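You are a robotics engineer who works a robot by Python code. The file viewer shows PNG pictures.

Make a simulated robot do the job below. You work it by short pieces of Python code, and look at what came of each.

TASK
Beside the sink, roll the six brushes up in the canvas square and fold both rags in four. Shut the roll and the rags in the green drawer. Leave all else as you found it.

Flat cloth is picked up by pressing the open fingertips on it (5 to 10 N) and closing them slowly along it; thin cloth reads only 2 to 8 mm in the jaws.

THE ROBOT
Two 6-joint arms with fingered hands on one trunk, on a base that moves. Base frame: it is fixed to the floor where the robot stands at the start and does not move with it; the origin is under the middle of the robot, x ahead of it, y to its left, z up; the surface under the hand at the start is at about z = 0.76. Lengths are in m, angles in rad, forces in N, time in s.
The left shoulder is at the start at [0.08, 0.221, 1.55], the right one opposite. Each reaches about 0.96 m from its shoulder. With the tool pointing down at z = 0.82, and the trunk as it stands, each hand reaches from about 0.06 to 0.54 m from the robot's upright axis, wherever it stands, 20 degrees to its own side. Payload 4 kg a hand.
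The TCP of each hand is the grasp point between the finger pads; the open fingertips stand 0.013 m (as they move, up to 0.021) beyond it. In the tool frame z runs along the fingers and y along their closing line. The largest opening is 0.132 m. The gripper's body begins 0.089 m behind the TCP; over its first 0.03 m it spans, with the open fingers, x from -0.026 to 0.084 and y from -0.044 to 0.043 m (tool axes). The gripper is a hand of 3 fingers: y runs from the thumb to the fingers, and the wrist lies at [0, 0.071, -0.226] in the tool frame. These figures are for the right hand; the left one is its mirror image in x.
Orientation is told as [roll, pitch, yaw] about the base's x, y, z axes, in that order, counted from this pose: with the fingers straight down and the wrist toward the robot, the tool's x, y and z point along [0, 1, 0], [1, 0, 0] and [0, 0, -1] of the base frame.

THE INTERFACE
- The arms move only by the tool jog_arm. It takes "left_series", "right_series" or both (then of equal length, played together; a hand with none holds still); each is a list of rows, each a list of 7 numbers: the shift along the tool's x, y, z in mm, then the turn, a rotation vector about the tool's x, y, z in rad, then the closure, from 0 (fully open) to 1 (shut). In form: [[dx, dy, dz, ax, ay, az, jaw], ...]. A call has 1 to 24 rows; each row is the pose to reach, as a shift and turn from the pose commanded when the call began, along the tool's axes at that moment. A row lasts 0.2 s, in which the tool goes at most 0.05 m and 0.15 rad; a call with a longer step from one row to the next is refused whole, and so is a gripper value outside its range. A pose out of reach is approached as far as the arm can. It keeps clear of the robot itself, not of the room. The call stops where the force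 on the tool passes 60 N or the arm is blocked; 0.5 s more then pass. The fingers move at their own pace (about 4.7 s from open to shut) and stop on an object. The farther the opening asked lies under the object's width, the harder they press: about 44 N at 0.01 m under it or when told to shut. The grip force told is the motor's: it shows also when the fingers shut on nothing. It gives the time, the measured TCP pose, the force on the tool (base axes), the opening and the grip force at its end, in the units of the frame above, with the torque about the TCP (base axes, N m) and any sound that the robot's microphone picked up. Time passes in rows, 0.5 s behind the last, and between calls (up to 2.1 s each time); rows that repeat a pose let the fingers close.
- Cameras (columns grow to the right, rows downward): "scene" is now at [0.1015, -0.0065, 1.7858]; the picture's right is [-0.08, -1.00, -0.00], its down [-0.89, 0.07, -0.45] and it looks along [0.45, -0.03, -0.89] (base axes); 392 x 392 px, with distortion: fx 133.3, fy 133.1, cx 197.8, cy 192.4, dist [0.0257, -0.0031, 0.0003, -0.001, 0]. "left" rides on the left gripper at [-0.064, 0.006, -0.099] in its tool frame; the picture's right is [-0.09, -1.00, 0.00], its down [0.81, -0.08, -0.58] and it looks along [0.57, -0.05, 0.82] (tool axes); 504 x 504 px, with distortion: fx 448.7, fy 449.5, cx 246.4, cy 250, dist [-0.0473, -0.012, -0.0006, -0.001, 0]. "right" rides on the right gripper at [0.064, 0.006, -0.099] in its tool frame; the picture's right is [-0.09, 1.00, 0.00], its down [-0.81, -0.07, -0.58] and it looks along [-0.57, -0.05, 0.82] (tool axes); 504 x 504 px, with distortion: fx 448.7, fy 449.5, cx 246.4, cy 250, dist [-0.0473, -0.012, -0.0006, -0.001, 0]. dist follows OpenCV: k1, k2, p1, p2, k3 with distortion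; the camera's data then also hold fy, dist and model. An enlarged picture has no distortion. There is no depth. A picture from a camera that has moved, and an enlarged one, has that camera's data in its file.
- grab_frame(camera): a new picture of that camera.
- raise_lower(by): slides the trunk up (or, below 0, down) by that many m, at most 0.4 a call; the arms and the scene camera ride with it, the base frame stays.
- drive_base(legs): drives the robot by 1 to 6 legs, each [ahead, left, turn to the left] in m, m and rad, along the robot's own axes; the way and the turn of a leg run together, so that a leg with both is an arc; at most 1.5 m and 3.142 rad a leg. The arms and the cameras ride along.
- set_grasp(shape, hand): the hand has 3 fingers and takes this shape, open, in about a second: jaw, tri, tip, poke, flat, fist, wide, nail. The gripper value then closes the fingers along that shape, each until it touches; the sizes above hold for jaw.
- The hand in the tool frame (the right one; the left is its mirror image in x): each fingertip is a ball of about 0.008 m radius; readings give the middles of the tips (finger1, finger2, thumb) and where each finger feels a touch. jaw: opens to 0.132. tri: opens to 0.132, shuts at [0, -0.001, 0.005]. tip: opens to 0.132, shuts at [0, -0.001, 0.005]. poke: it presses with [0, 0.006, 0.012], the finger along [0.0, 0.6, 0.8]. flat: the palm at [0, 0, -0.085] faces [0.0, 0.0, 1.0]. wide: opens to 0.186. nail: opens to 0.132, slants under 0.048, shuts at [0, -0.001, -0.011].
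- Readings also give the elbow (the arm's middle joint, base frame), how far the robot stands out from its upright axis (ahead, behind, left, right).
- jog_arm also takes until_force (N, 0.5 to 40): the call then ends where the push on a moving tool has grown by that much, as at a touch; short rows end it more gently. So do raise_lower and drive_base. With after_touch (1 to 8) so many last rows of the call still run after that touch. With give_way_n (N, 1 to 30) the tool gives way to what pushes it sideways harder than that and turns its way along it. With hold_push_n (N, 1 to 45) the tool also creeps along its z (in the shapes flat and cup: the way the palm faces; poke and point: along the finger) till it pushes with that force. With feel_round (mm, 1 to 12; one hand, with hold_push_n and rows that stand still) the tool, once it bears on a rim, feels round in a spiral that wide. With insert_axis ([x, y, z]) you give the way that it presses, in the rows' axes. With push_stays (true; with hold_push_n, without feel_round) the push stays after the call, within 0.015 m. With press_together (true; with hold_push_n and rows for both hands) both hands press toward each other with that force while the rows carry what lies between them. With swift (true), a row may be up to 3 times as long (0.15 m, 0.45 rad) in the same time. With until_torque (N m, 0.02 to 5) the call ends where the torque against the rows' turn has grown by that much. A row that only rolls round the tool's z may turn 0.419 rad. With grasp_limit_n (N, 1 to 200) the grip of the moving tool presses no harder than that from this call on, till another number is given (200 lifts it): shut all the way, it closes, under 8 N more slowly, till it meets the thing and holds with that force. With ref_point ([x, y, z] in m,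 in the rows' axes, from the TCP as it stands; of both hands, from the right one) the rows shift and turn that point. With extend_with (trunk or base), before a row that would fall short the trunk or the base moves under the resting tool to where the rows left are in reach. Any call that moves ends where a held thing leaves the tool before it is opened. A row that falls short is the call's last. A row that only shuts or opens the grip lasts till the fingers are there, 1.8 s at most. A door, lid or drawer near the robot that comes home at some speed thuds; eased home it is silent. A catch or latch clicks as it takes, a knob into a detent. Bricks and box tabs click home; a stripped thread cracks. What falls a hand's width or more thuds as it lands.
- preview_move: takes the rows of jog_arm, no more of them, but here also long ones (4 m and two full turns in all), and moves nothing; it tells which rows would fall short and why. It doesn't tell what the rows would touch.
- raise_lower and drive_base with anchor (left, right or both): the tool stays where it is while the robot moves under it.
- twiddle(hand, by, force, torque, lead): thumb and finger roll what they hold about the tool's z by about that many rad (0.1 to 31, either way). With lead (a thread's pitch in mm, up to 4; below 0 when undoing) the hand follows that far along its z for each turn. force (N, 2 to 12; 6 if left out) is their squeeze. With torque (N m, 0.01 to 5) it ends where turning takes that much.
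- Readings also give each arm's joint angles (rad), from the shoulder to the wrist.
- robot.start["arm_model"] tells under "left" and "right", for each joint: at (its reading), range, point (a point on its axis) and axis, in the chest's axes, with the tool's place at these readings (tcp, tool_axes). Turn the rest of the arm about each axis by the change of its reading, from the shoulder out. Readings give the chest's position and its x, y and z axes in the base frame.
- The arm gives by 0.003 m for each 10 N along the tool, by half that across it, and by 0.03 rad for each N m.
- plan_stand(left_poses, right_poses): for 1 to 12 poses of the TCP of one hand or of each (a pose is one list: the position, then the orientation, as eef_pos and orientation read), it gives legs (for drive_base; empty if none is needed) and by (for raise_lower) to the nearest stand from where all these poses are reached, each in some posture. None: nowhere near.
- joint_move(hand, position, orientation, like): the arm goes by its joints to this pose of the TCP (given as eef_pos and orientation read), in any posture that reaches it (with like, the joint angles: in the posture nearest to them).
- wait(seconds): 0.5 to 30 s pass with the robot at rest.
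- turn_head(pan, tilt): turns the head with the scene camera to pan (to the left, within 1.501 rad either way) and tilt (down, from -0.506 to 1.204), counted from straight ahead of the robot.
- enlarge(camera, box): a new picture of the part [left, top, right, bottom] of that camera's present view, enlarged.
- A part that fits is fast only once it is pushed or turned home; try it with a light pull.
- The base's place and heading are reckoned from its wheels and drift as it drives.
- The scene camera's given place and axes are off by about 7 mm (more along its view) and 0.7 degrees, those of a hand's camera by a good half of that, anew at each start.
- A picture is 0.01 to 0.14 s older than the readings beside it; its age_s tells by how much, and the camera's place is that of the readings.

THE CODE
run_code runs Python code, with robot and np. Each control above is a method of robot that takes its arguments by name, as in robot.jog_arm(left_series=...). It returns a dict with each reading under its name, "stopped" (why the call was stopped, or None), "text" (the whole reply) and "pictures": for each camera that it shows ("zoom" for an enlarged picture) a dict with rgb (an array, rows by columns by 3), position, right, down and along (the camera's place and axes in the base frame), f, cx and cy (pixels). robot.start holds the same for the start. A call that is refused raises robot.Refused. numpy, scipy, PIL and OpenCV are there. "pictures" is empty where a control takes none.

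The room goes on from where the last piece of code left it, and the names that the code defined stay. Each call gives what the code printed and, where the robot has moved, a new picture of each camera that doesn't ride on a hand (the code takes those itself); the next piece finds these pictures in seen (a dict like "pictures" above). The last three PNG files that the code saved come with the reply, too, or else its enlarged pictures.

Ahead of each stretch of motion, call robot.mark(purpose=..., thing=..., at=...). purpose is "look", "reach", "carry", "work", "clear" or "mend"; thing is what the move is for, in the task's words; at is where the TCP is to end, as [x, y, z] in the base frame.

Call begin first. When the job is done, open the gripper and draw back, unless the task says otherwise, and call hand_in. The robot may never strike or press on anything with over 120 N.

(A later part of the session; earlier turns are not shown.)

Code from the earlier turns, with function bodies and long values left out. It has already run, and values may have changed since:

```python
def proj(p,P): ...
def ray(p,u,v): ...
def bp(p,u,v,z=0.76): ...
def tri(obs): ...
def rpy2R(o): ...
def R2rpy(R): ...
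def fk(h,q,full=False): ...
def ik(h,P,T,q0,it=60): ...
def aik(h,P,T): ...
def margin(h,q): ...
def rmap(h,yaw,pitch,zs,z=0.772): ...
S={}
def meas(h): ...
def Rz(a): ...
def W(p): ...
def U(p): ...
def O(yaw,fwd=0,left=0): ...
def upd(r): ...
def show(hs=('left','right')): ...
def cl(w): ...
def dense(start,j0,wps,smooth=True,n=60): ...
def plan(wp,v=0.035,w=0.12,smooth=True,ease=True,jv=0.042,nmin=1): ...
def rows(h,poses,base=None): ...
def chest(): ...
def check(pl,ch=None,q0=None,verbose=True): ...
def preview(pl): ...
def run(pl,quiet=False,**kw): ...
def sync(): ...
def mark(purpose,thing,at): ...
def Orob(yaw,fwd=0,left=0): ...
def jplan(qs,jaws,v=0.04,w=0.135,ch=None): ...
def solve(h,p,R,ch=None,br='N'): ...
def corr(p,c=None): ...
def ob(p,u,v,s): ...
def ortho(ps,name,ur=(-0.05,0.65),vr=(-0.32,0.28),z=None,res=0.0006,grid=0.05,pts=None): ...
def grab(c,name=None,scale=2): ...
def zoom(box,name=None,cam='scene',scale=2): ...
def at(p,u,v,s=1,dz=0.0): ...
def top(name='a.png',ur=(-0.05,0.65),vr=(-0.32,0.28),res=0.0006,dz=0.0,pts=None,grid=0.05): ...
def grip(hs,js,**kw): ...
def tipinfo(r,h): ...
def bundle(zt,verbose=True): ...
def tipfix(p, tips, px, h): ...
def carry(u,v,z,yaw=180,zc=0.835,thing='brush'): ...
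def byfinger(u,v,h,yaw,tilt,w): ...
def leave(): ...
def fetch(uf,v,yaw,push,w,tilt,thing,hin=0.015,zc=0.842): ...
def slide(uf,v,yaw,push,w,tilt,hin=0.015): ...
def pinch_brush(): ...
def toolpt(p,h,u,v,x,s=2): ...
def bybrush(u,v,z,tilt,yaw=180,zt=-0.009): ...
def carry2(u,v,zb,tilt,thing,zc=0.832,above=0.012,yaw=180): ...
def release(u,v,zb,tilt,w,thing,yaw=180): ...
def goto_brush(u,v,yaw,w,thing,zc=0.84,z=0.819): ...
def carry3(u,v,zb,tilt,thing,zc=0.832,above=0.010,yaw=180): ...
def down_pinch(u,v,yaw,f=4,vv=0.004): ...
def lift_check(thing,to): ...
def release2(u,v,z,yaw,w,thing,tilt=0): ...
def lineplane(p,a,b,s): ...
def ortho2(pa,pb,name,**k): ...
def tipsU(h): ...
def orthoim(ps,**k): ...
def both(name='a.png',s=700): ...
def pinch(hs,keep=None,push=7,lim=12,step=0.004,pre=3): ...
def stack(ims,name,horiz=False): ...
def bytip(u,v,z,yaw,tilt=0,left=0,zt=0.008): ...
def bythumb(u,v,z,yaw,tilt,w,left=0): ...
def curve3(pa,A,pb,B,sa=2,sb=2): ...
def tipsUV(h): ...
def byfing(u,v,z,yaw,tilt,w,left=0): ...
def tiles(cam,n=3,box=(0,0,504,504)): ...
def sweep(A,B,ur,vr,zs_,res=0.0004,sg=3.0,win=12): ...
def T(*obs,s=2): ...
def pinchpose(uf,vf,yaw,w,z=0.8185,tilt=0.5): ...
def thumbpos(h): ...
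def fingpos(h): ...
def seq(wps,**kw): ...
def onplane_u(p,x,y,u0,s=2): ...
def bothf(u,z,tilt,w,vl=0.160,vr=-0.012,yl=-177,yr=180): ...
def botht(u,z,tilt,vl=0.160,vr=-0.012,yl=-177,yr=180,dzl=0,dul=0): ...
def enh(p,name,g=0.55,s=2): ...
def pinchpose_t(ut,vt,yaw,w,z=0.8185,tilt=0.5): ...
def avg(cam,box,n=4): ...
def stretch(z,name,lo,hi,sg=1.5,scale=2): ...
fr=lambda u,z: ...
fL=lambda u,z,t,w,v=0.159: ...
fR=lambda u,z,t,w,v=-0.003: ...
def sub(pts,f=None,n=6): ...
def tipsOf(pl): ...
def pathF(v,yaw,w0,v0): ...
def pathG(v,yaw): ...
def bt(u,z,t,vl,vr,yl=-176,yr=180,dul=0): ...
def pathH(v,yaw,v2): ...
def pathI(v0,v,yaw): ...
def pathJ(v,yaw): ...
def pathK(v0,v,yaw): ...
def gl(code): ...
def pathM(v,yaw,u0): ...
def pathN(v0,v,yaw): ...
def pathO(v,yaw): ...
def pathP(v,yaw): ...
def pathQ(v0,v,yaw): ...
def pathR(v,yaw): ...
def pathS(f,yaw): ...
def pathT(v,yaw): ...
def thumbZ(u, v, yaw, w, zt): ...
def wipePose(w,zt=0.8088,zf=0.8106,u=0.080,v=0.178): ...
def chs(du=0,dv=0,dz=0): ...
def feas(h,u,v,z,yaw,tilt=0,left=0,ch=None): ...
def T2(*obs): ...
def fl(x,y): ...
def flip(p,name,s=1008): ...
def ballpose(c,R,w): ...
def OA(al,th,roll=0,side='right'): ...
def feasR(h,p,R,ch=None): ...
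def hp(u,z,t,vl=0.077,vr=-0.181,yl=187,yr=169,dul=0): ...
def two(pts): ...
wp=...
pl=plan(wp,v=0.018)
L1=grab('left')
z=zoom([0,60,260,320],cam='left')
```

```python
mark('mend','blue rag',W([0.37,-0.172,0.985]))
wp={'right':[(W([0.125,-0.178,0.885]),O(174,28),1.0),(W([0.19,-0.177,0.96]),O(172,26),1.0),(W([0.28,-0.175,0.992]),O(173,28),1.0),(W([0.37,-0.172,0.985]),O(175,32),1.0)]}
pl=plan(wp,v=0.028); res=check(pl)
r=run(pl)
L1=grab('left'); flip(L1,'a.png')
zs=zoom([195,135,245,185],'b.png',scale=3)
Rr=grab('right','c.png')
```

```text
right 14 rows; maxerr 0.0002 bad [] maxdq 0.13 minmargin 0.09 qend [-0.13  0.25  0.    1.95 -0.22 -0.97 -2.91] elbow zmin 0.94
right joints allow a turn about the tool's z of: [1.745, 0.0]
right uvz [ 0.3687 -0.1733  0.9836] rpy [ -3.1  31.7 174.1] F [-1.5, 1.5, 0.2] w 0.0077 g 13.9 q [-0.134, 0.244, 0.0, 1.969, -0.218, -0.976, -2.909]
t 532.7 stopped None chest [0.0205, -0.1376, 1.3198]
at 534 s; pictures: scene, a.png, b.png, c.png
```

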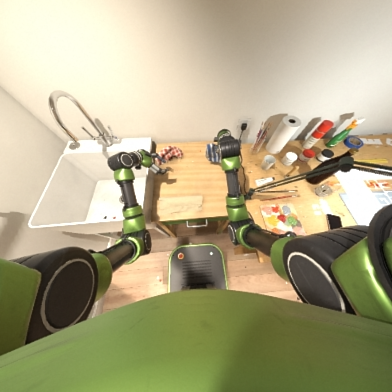

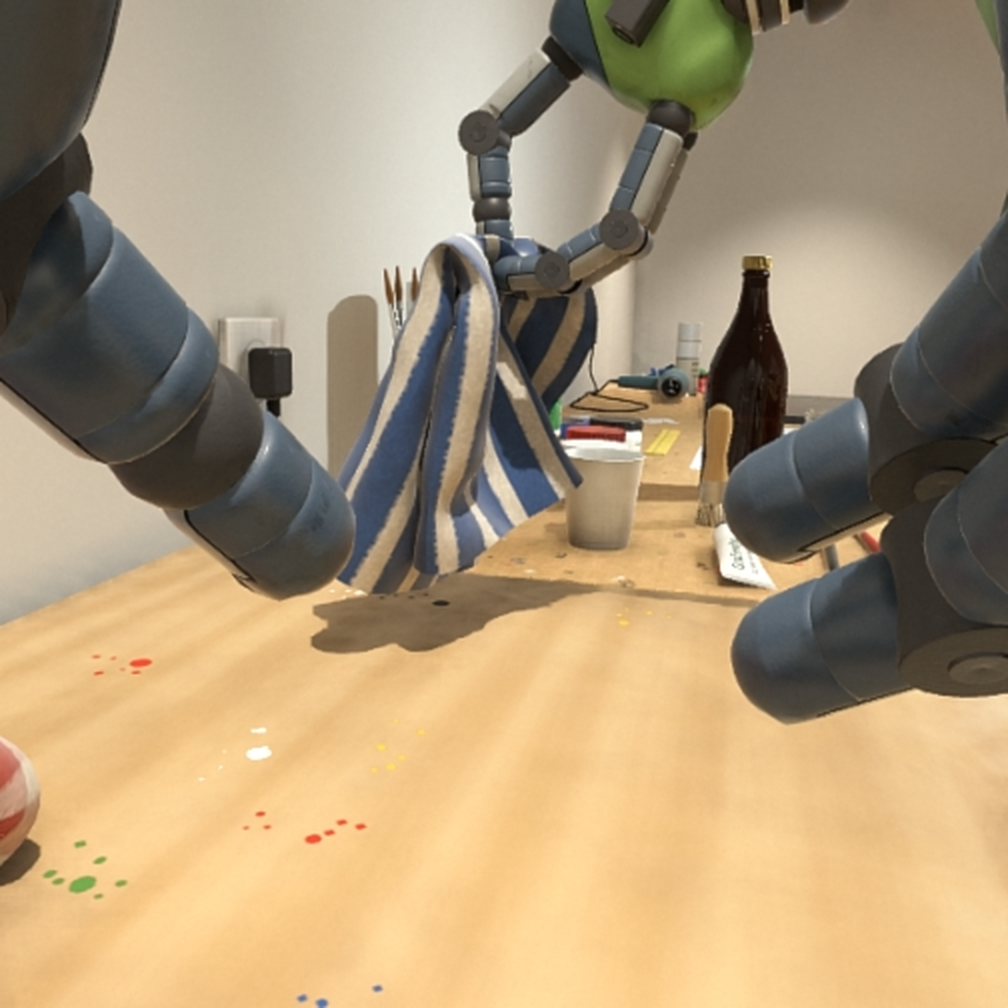

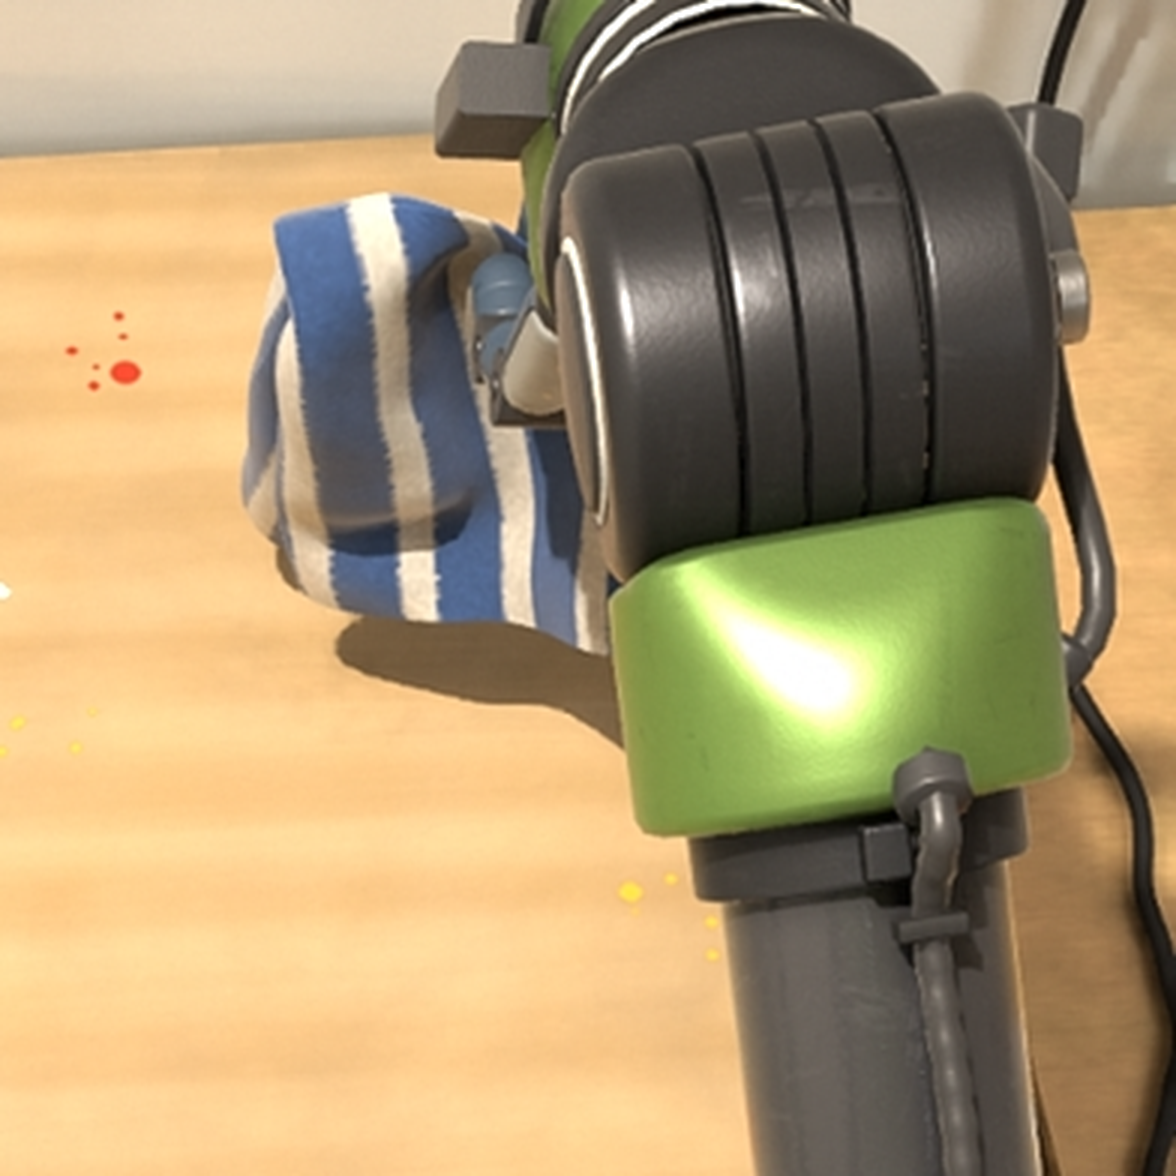

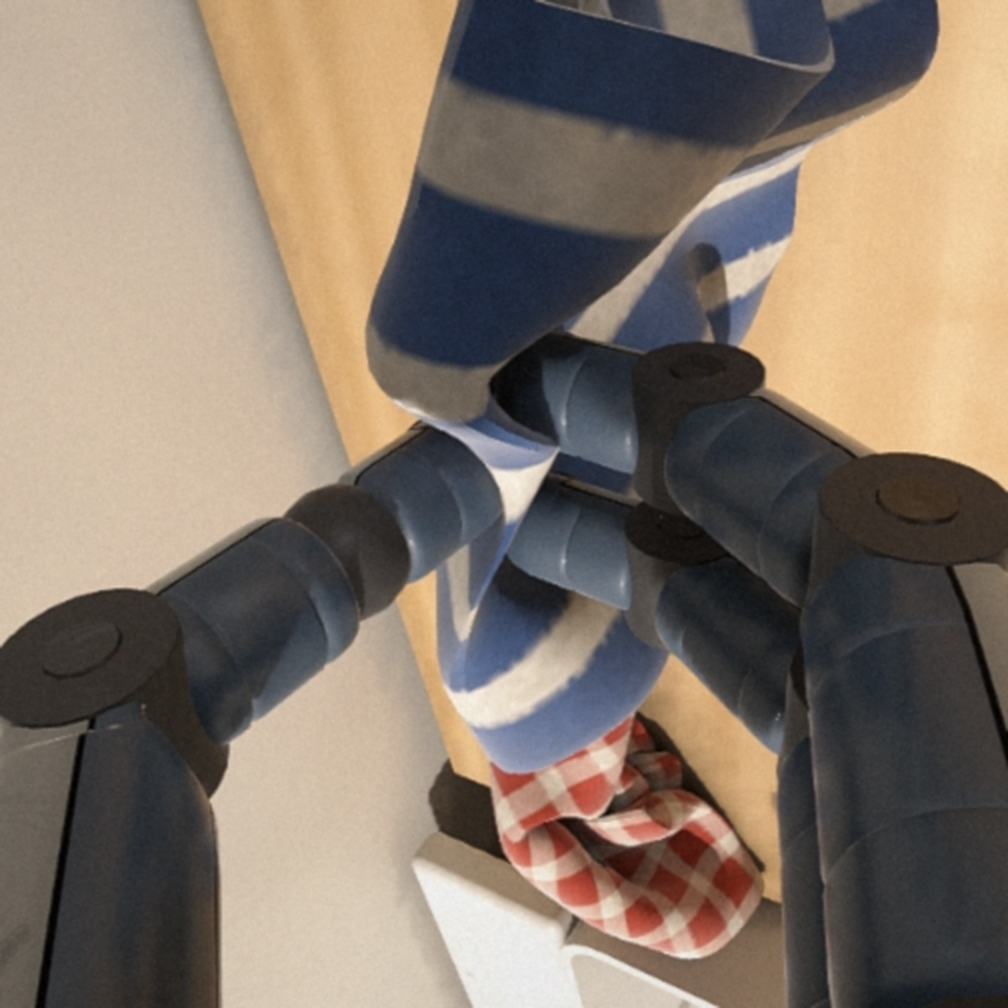

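```python
z=zoom([170,185,370,405],cam='left'); flip(z,'a.png')
z=zoom([180,0,500,300],cam='right'); enh(z,'b.png',g=0.6,s=2)
print(np.round(U(corr(L1)['position']),3))
```

```text
[0.268 0.251 0.964]
at 534 s; pictures: a.png, b.png
```

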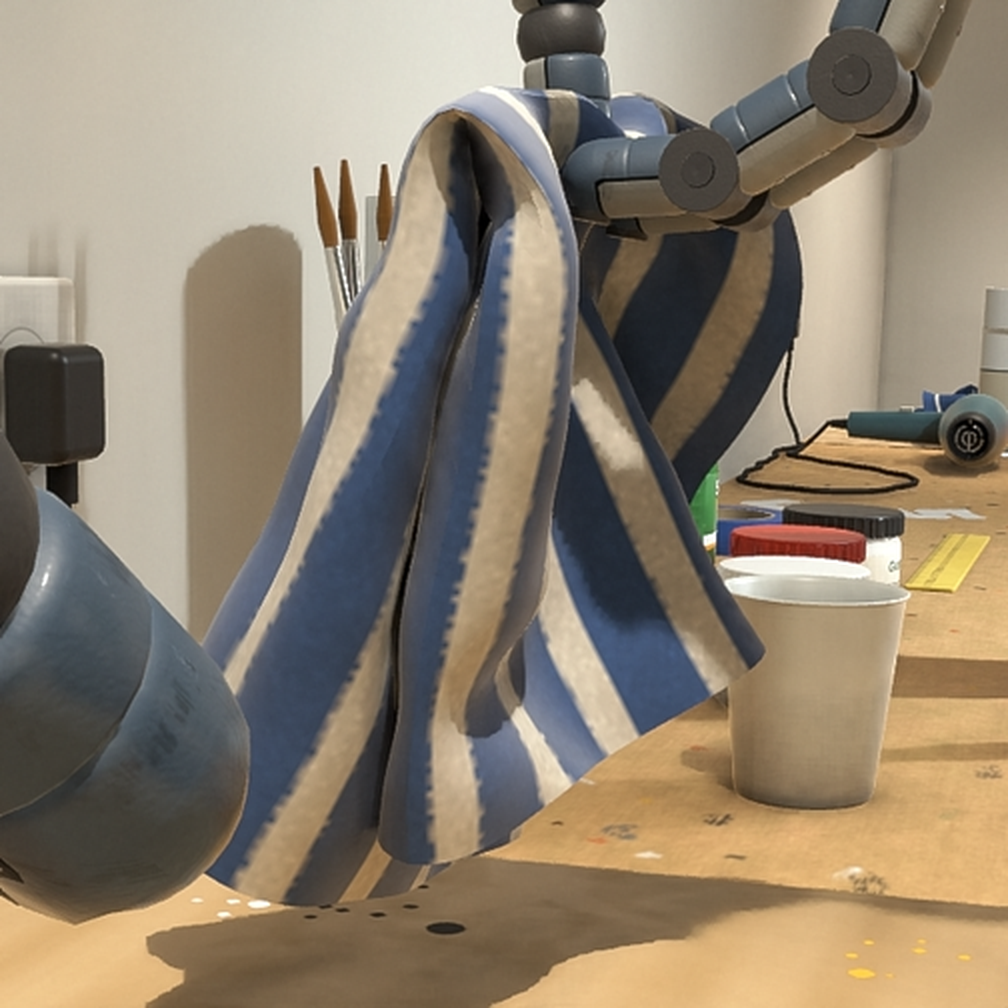

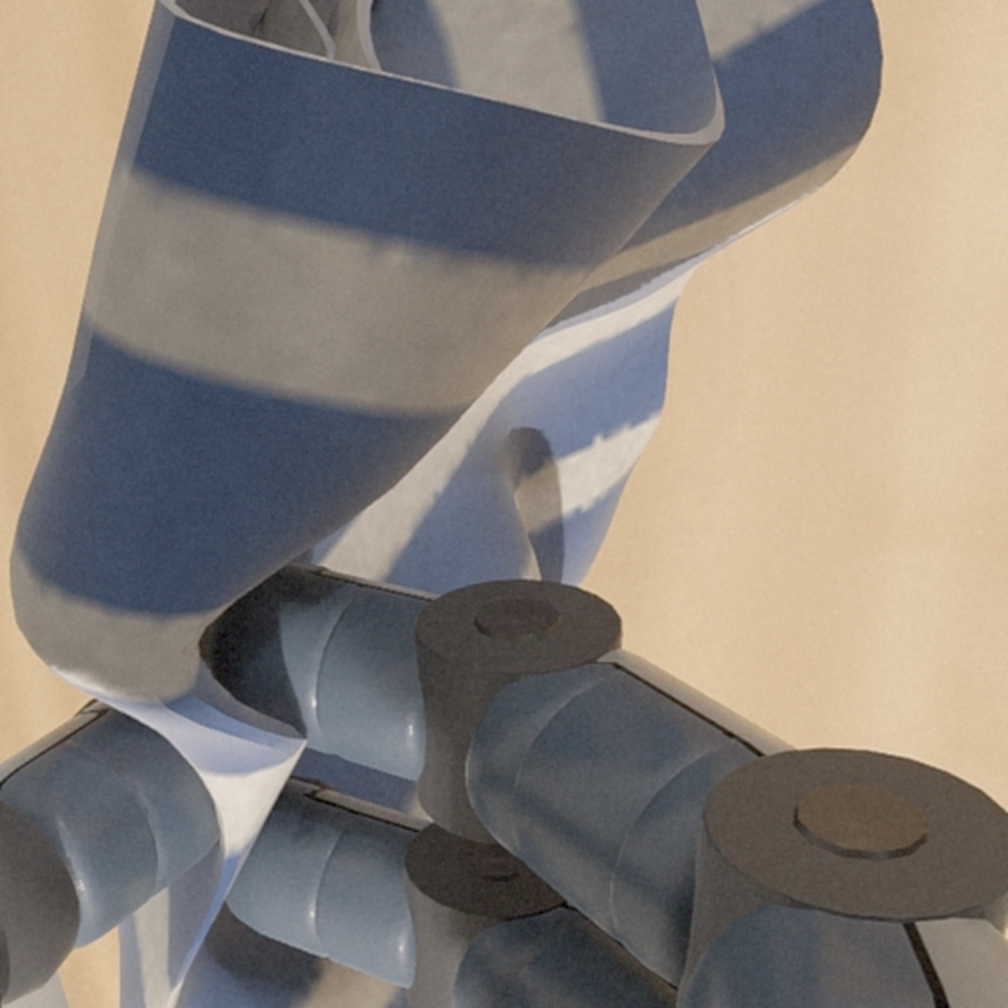

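```python
mark('work','blue rag',W([0.08,-0.175,0.83]))
wp={'right':[(W([0.345,-0.173,0.958]),O(175,26),1.0),(W([0.30,-0.174,0.938]),O(175,22),1.0),(W([0.225,-0.175,0.920]),O(175,22),1.0)]}
pl=plan(wp,v=0.018); res=check(pl)
r=run(pl)
z=zoom([50,120,330,400],cam='left'); flip(z,'a.png')
zs=zoom([195,145,245,195],'b.png',scale=3)
Rr=grab('right','c.png')
```

```text
right 11 rows; maxerr 0.0001 bad [] maxdq 0.04 minmargin 0.08 qend [-0.17 -0.08  0.    2.24 -0.23 -1.1  -2.89] elbow zmin 0.94
right joints allow a turn about the tool's z of: [1.571, 0.0]
right uvz [ 0.224  -0.1757  0.9188] rpy [ -1.9  21.8 174.6] F [-0.3, 1.4, -0.2] w 0.0077 g 13.9 q [-0.175, -0.086, 0.0, 2.25, -0.232, -1.107, -2.889]
t 536.7 stopped None chest [0.0197, -0.1378, 1.3198]
at 537 s; pictures: scene, a.png, b.png, c.png
```

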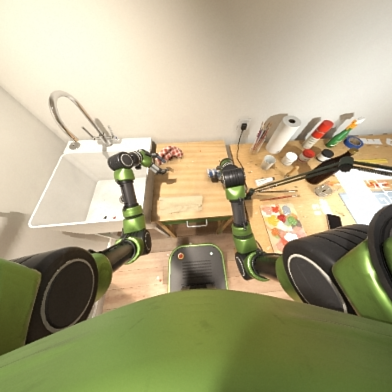

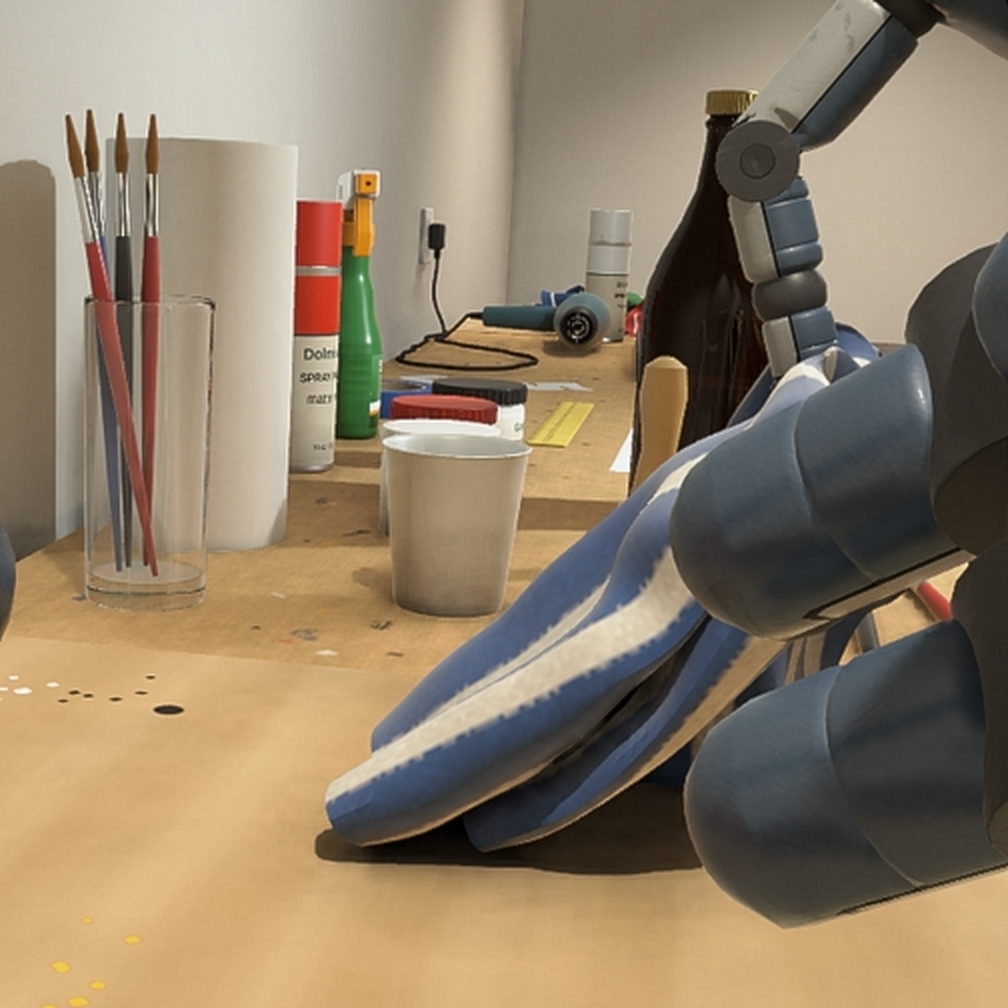

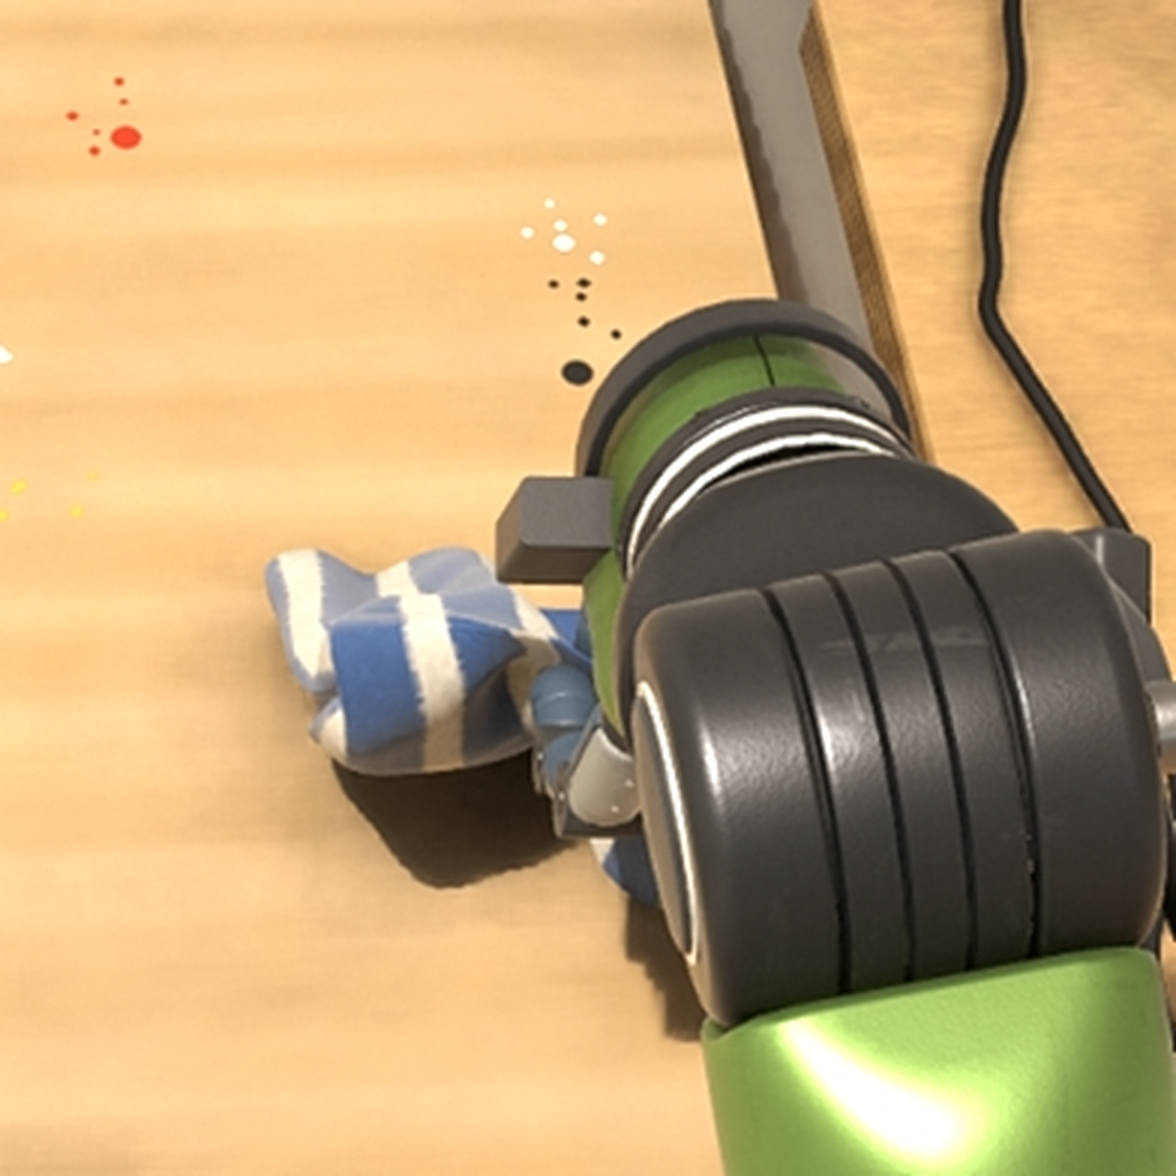

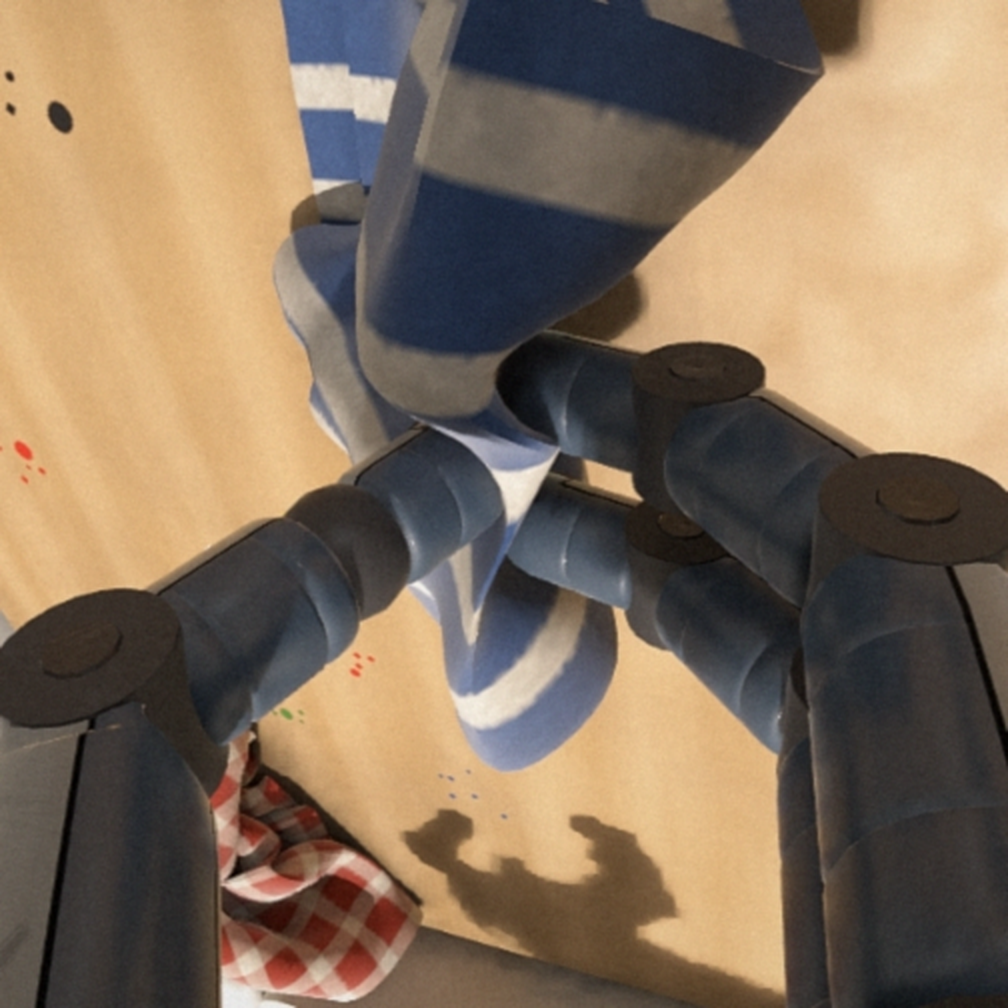

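```python
wp={'right':[(W([0.16,-0.175,0.898]),O(175,25),1.0),(W([0.108,-0.175,0.862]),O(175,29),1.0),(W([0.074,-0.175,0.828]),O(175,30),1.0)]}
pl=plan(wp,v=0.018); res=check(pl)
r=run(pl)
zs=zoom([200,170,250,220],'b.png',scale=3)
Rr=grab('right','c.png')
```

```text
right 12 rows; maxerr 0.0001 bad [] maxdq 0.10 minmargin 0.12 qend [-0.37 -0.66  0.    2.3  -0.76 -0.6  -2.27] elbow zmin 0.94
right joints allow a turn about the tool's z of: [1.92, -0.175]
right uvz [ 0.0726 -0.1755  0.8275] rpy [ -2.8  29.6 174.1] F [-1.2, 1.6, 0.6] w 0.0077 g 13.9 q [-0.389, -0.667, 0.0, 2.311, -0.785, -0.613, -2.246]
t 540.1 stopped None chest [0.019, -0.138, 1.3198]
at 540 s; pictures: scene, b.png, c.png
```

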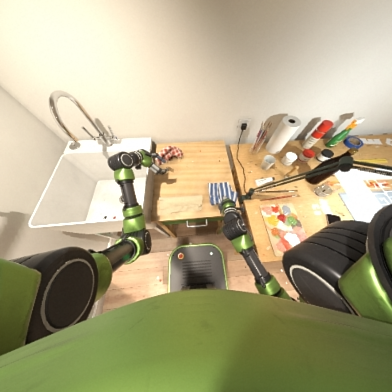

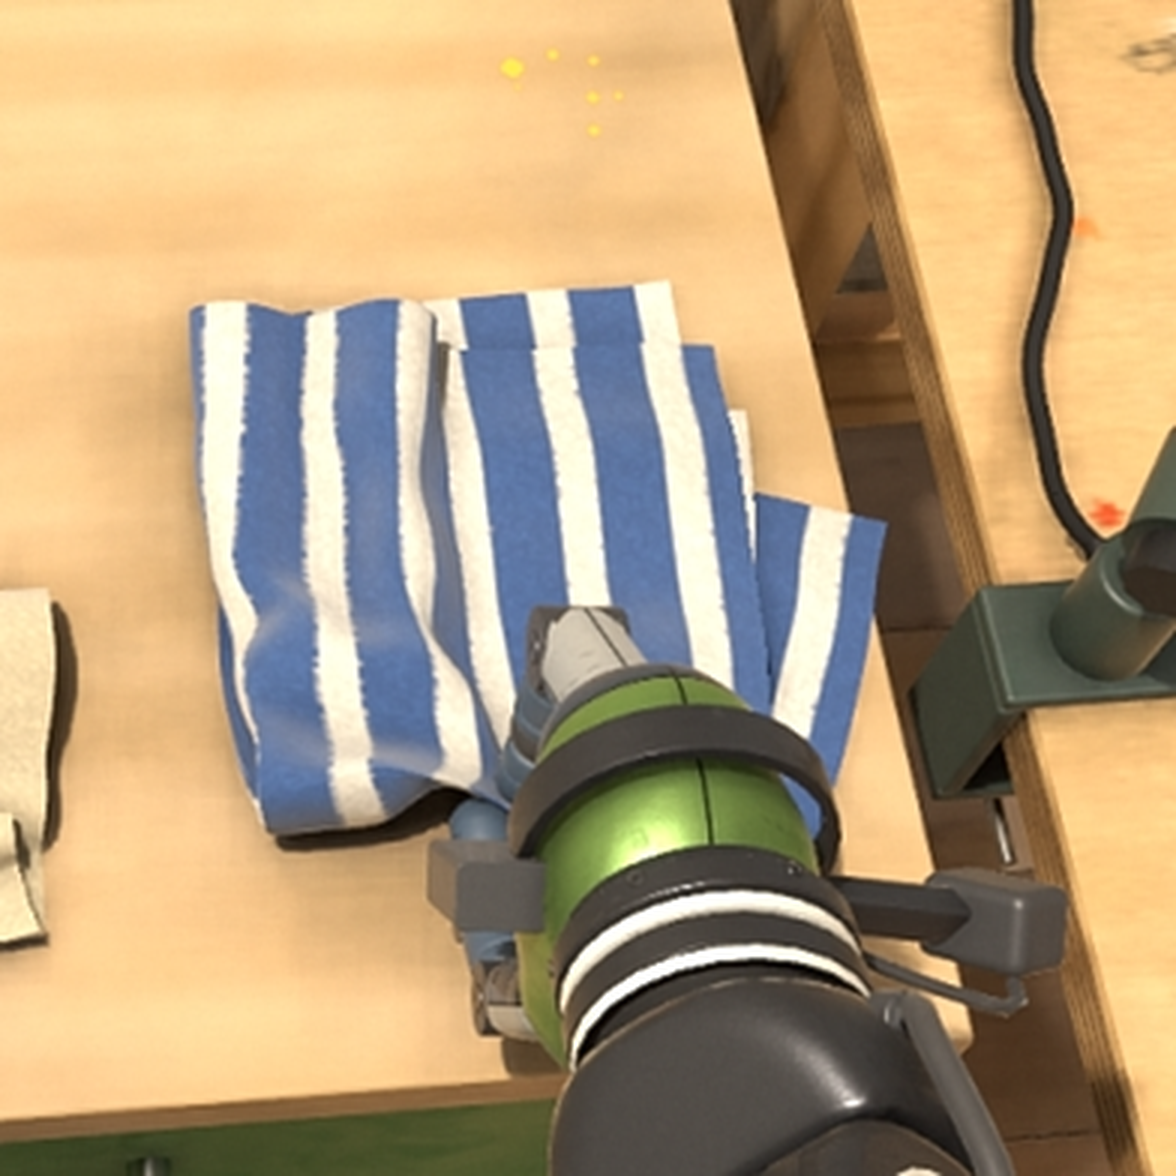

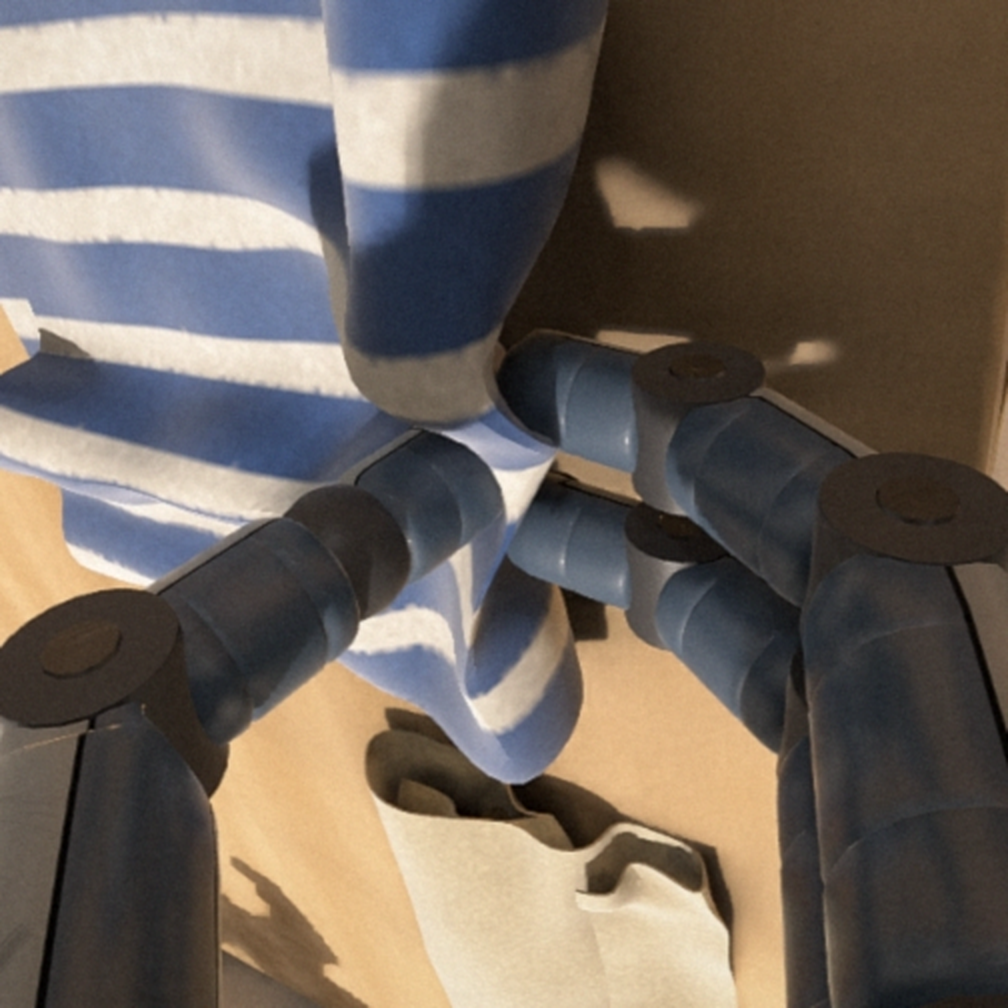

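```python
o=ortho(zs,'a.png',ur=(0.03,0.27),vr=(-0.31,-0.05),z=0.804,res=0.00025,grid=0.02)
for n,(x,y) in {'top outer':(712,347),'top inner':(668,282),'bot inner':(745,410),'bot outer':(885,522),'fold corner':(192,308),'spine left':(268,835)}.items(): print(n,np.round(at(zs,x,y,3,0.004),3))
```

```text
top outer [ 0.21  -0.25   0.804]
top inner [ 0.231 -0.242  0.804]
bot inner [ 0.19  -0.255  0.804]
bot outer [ 0.153 -0.286  0.804]
fold corner [ 0.233 -0.109  0.804]
spine left [ 0.078 -0.111  0.804]
at 540 s; pictures: a.png
```

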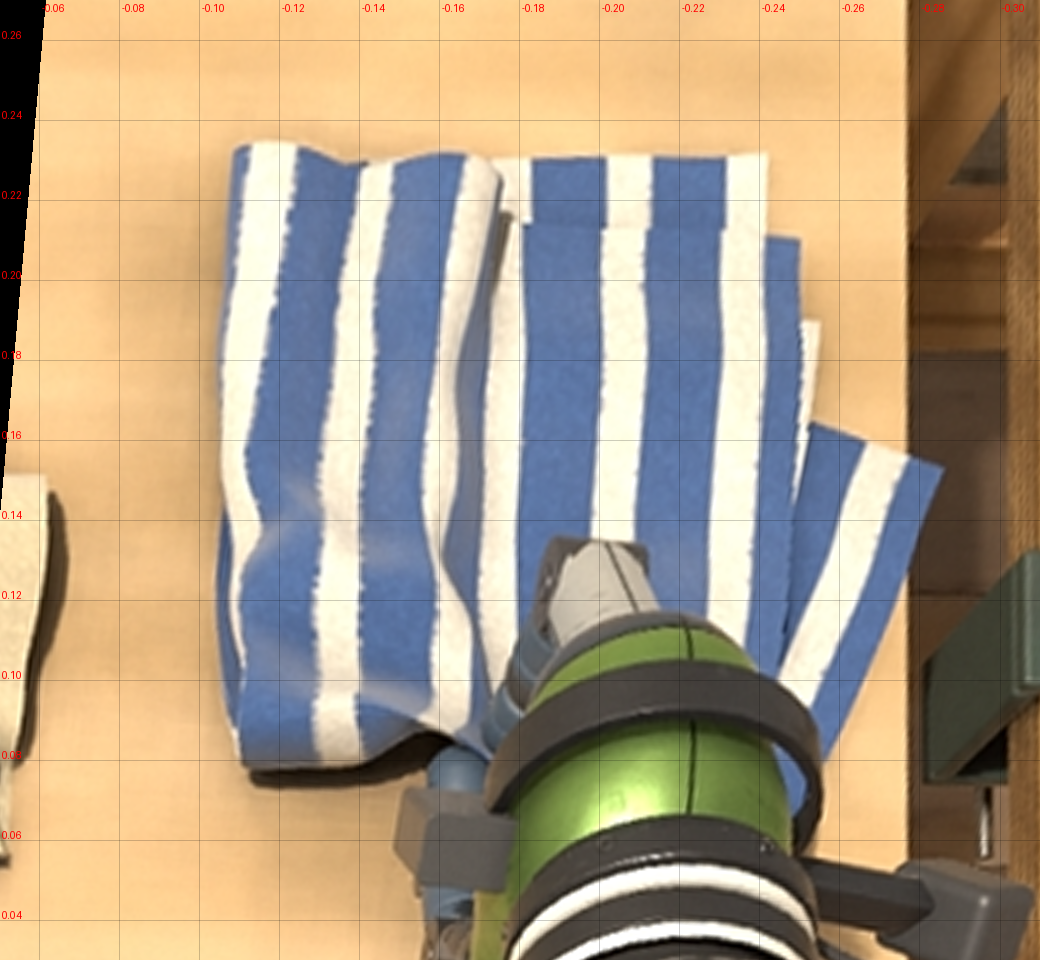

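```python
for lf in (-20,-30):
  for t in (10,25):
    print(lf,t,[(y,feas('left',0.08,-0.122,0.828,y,t,lf)) for y in (170,180,190)], [(y,feas('left',0.3,-0.122,0.97,y,t,lf)) for y in (175,185)])
wp={'left':[(W([0.2,0.0,0.92]),O(184,14,-36),cl(0.045)),(W([0.09,-0.10,0.87]),O(180,18,-30),cl(0.04)),(W([0.08,-0.122,0.83]),O(180,18,-30),cl(0.04))]}
pl=plan(wp,v=0.03); res=check(pl); preview(pl)
q=res['left'][-1][0]; cp,cR=chest(); print([np.round(U(p),3).tolist() for p in fk('left',q,True)[2]@cR.T+cp])
print([np.round(U(p),3).tolist() for p in fk('right',np.array(S['right_joint angles']),True)[2]@cR.T+cp])
print('crest',T2((Rr,513,783,2),(zs,263,800,3)),T2((Rr,513,783,2),(zs,255,740,3)))
```

```text
-20 10 [(170, (0.54, 0.94)), (180, (0.55, 0.94)), (190, (0.57, 0.94))] [(175, (0.43, 1.0)), (185, (0.6, 1.0))]
-20 25 [(170, (0.57, 0.94)), (180, (0.58, 0.94)), (190, (0.59, 0.94))] [(175, (0.52, 0.98)), (185, (0.71, 0.98))]
-30 10 [(170, (0.52, 0.94)), (180, (0.53, 0.94)), (190, (0.53, 0.94))] [(175, (0.46, 0.99)), (185, (0.65, 0.99))]
-30 25 [(170, (0.56, 0.95)), (180, (0.56, 0.95)), (190, (0.56, 0.95))] [(175, (0.55, 0.97)), (185, (0.72, 0.97))]
left 14 rows; maxerr 0.0000 bad [] maxdq 0.13 minmargin 0.23 qend [-0.92 -0.22  0.    2.04 -0.66 -0.89 -1.85] elbow zmin 0.94
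every row is in reach
left fingertips at the last pose, as now bent (base frame): [[0.392, -0.208, 0.809], [0.394, -0.228, 0.821], [0.455, -0.204, 0.836]]
[[-0.234, 0.221, 1.424], [-0.234, 0.221, 1.32], [-0.248, 0.24, 1.21], [-0.259, 0.255, 0.945], [-0.189, 0.163, 0.936], [-0.054, -0.017, 0.994], [0.005, -0.04, 0.963]]
[[-0.236, -0.221, 1.424], [-0.236, -0.221, 1.32], [-0.3, -0.247, 1.232], [-0.423, -0.297, 1.002], [-0.319, -0.255, 0.972], [-0.104, -0.168, 0.989], [-0.038, -0.172, 0.965]]
crest (array([ 0.0783, -0.107 ,  0.8327]), [[5.1, 0.7], [0.5, -2.6]]) (array([ 0.0866, -0.1048,  0.8333]), [[-13.3, -1.6], [-1.1, 6.9]])
at 540 s; pictures: scene
```

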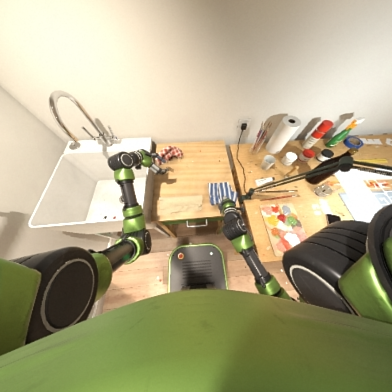

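```python
mark('reach','blue rag',W([0.088,-0.122,0.822]))
pre=byfing(0.056,-0.116,0.840,180,22,0.046,-28)
wp={'left':[(W([0.19,0.0,0.915]),O(184,14,-35),cl(0.047)),(W([0.10,-0.095,0.872]),O(180,20,-29),cl(0.046)),pre]}
pl=plan(wp,v=0.03); res=check(pl); r=run(pl)
L1=grab('left'); flip(L1,'a.png')
zs=zoom([200,170,250,220],'b.png',scale=3)
Rr=grab('right','c.png'); print(np.round(tipsU('left'),4))
```

```text
left 13 rows; maxerr 0.0000 bad [] maxdq 0.15 minmargin 0.23 qend [-0.94 -0.23  0.    2.11 -0.73 -0.94 -1.86] elbow zmin 0.94
left joints allow a turn about the tool's z of: [0.698, -1.571]
left uvz [ 0.083  -0.1109  0.8544] rpy [  29.5   21.3 -174.5] F [1.1, -0.4, -0.6] w 0.0467 g 0.0 q [-0.944, -0.237, 0.0, 2.11, -0.737, -0.929, -1.85]
t 543.7 stopped None chest [0.018, -0.1388, 1.3198]
[[ 0.0574 -0.1054  0.834 ]
 [ 0.0534 -0.1271  0.8443]
 [ 0.1152 -0.1102  0.8628]]
at 544 s; pictures: scene, a.png, b.png, c.png
```

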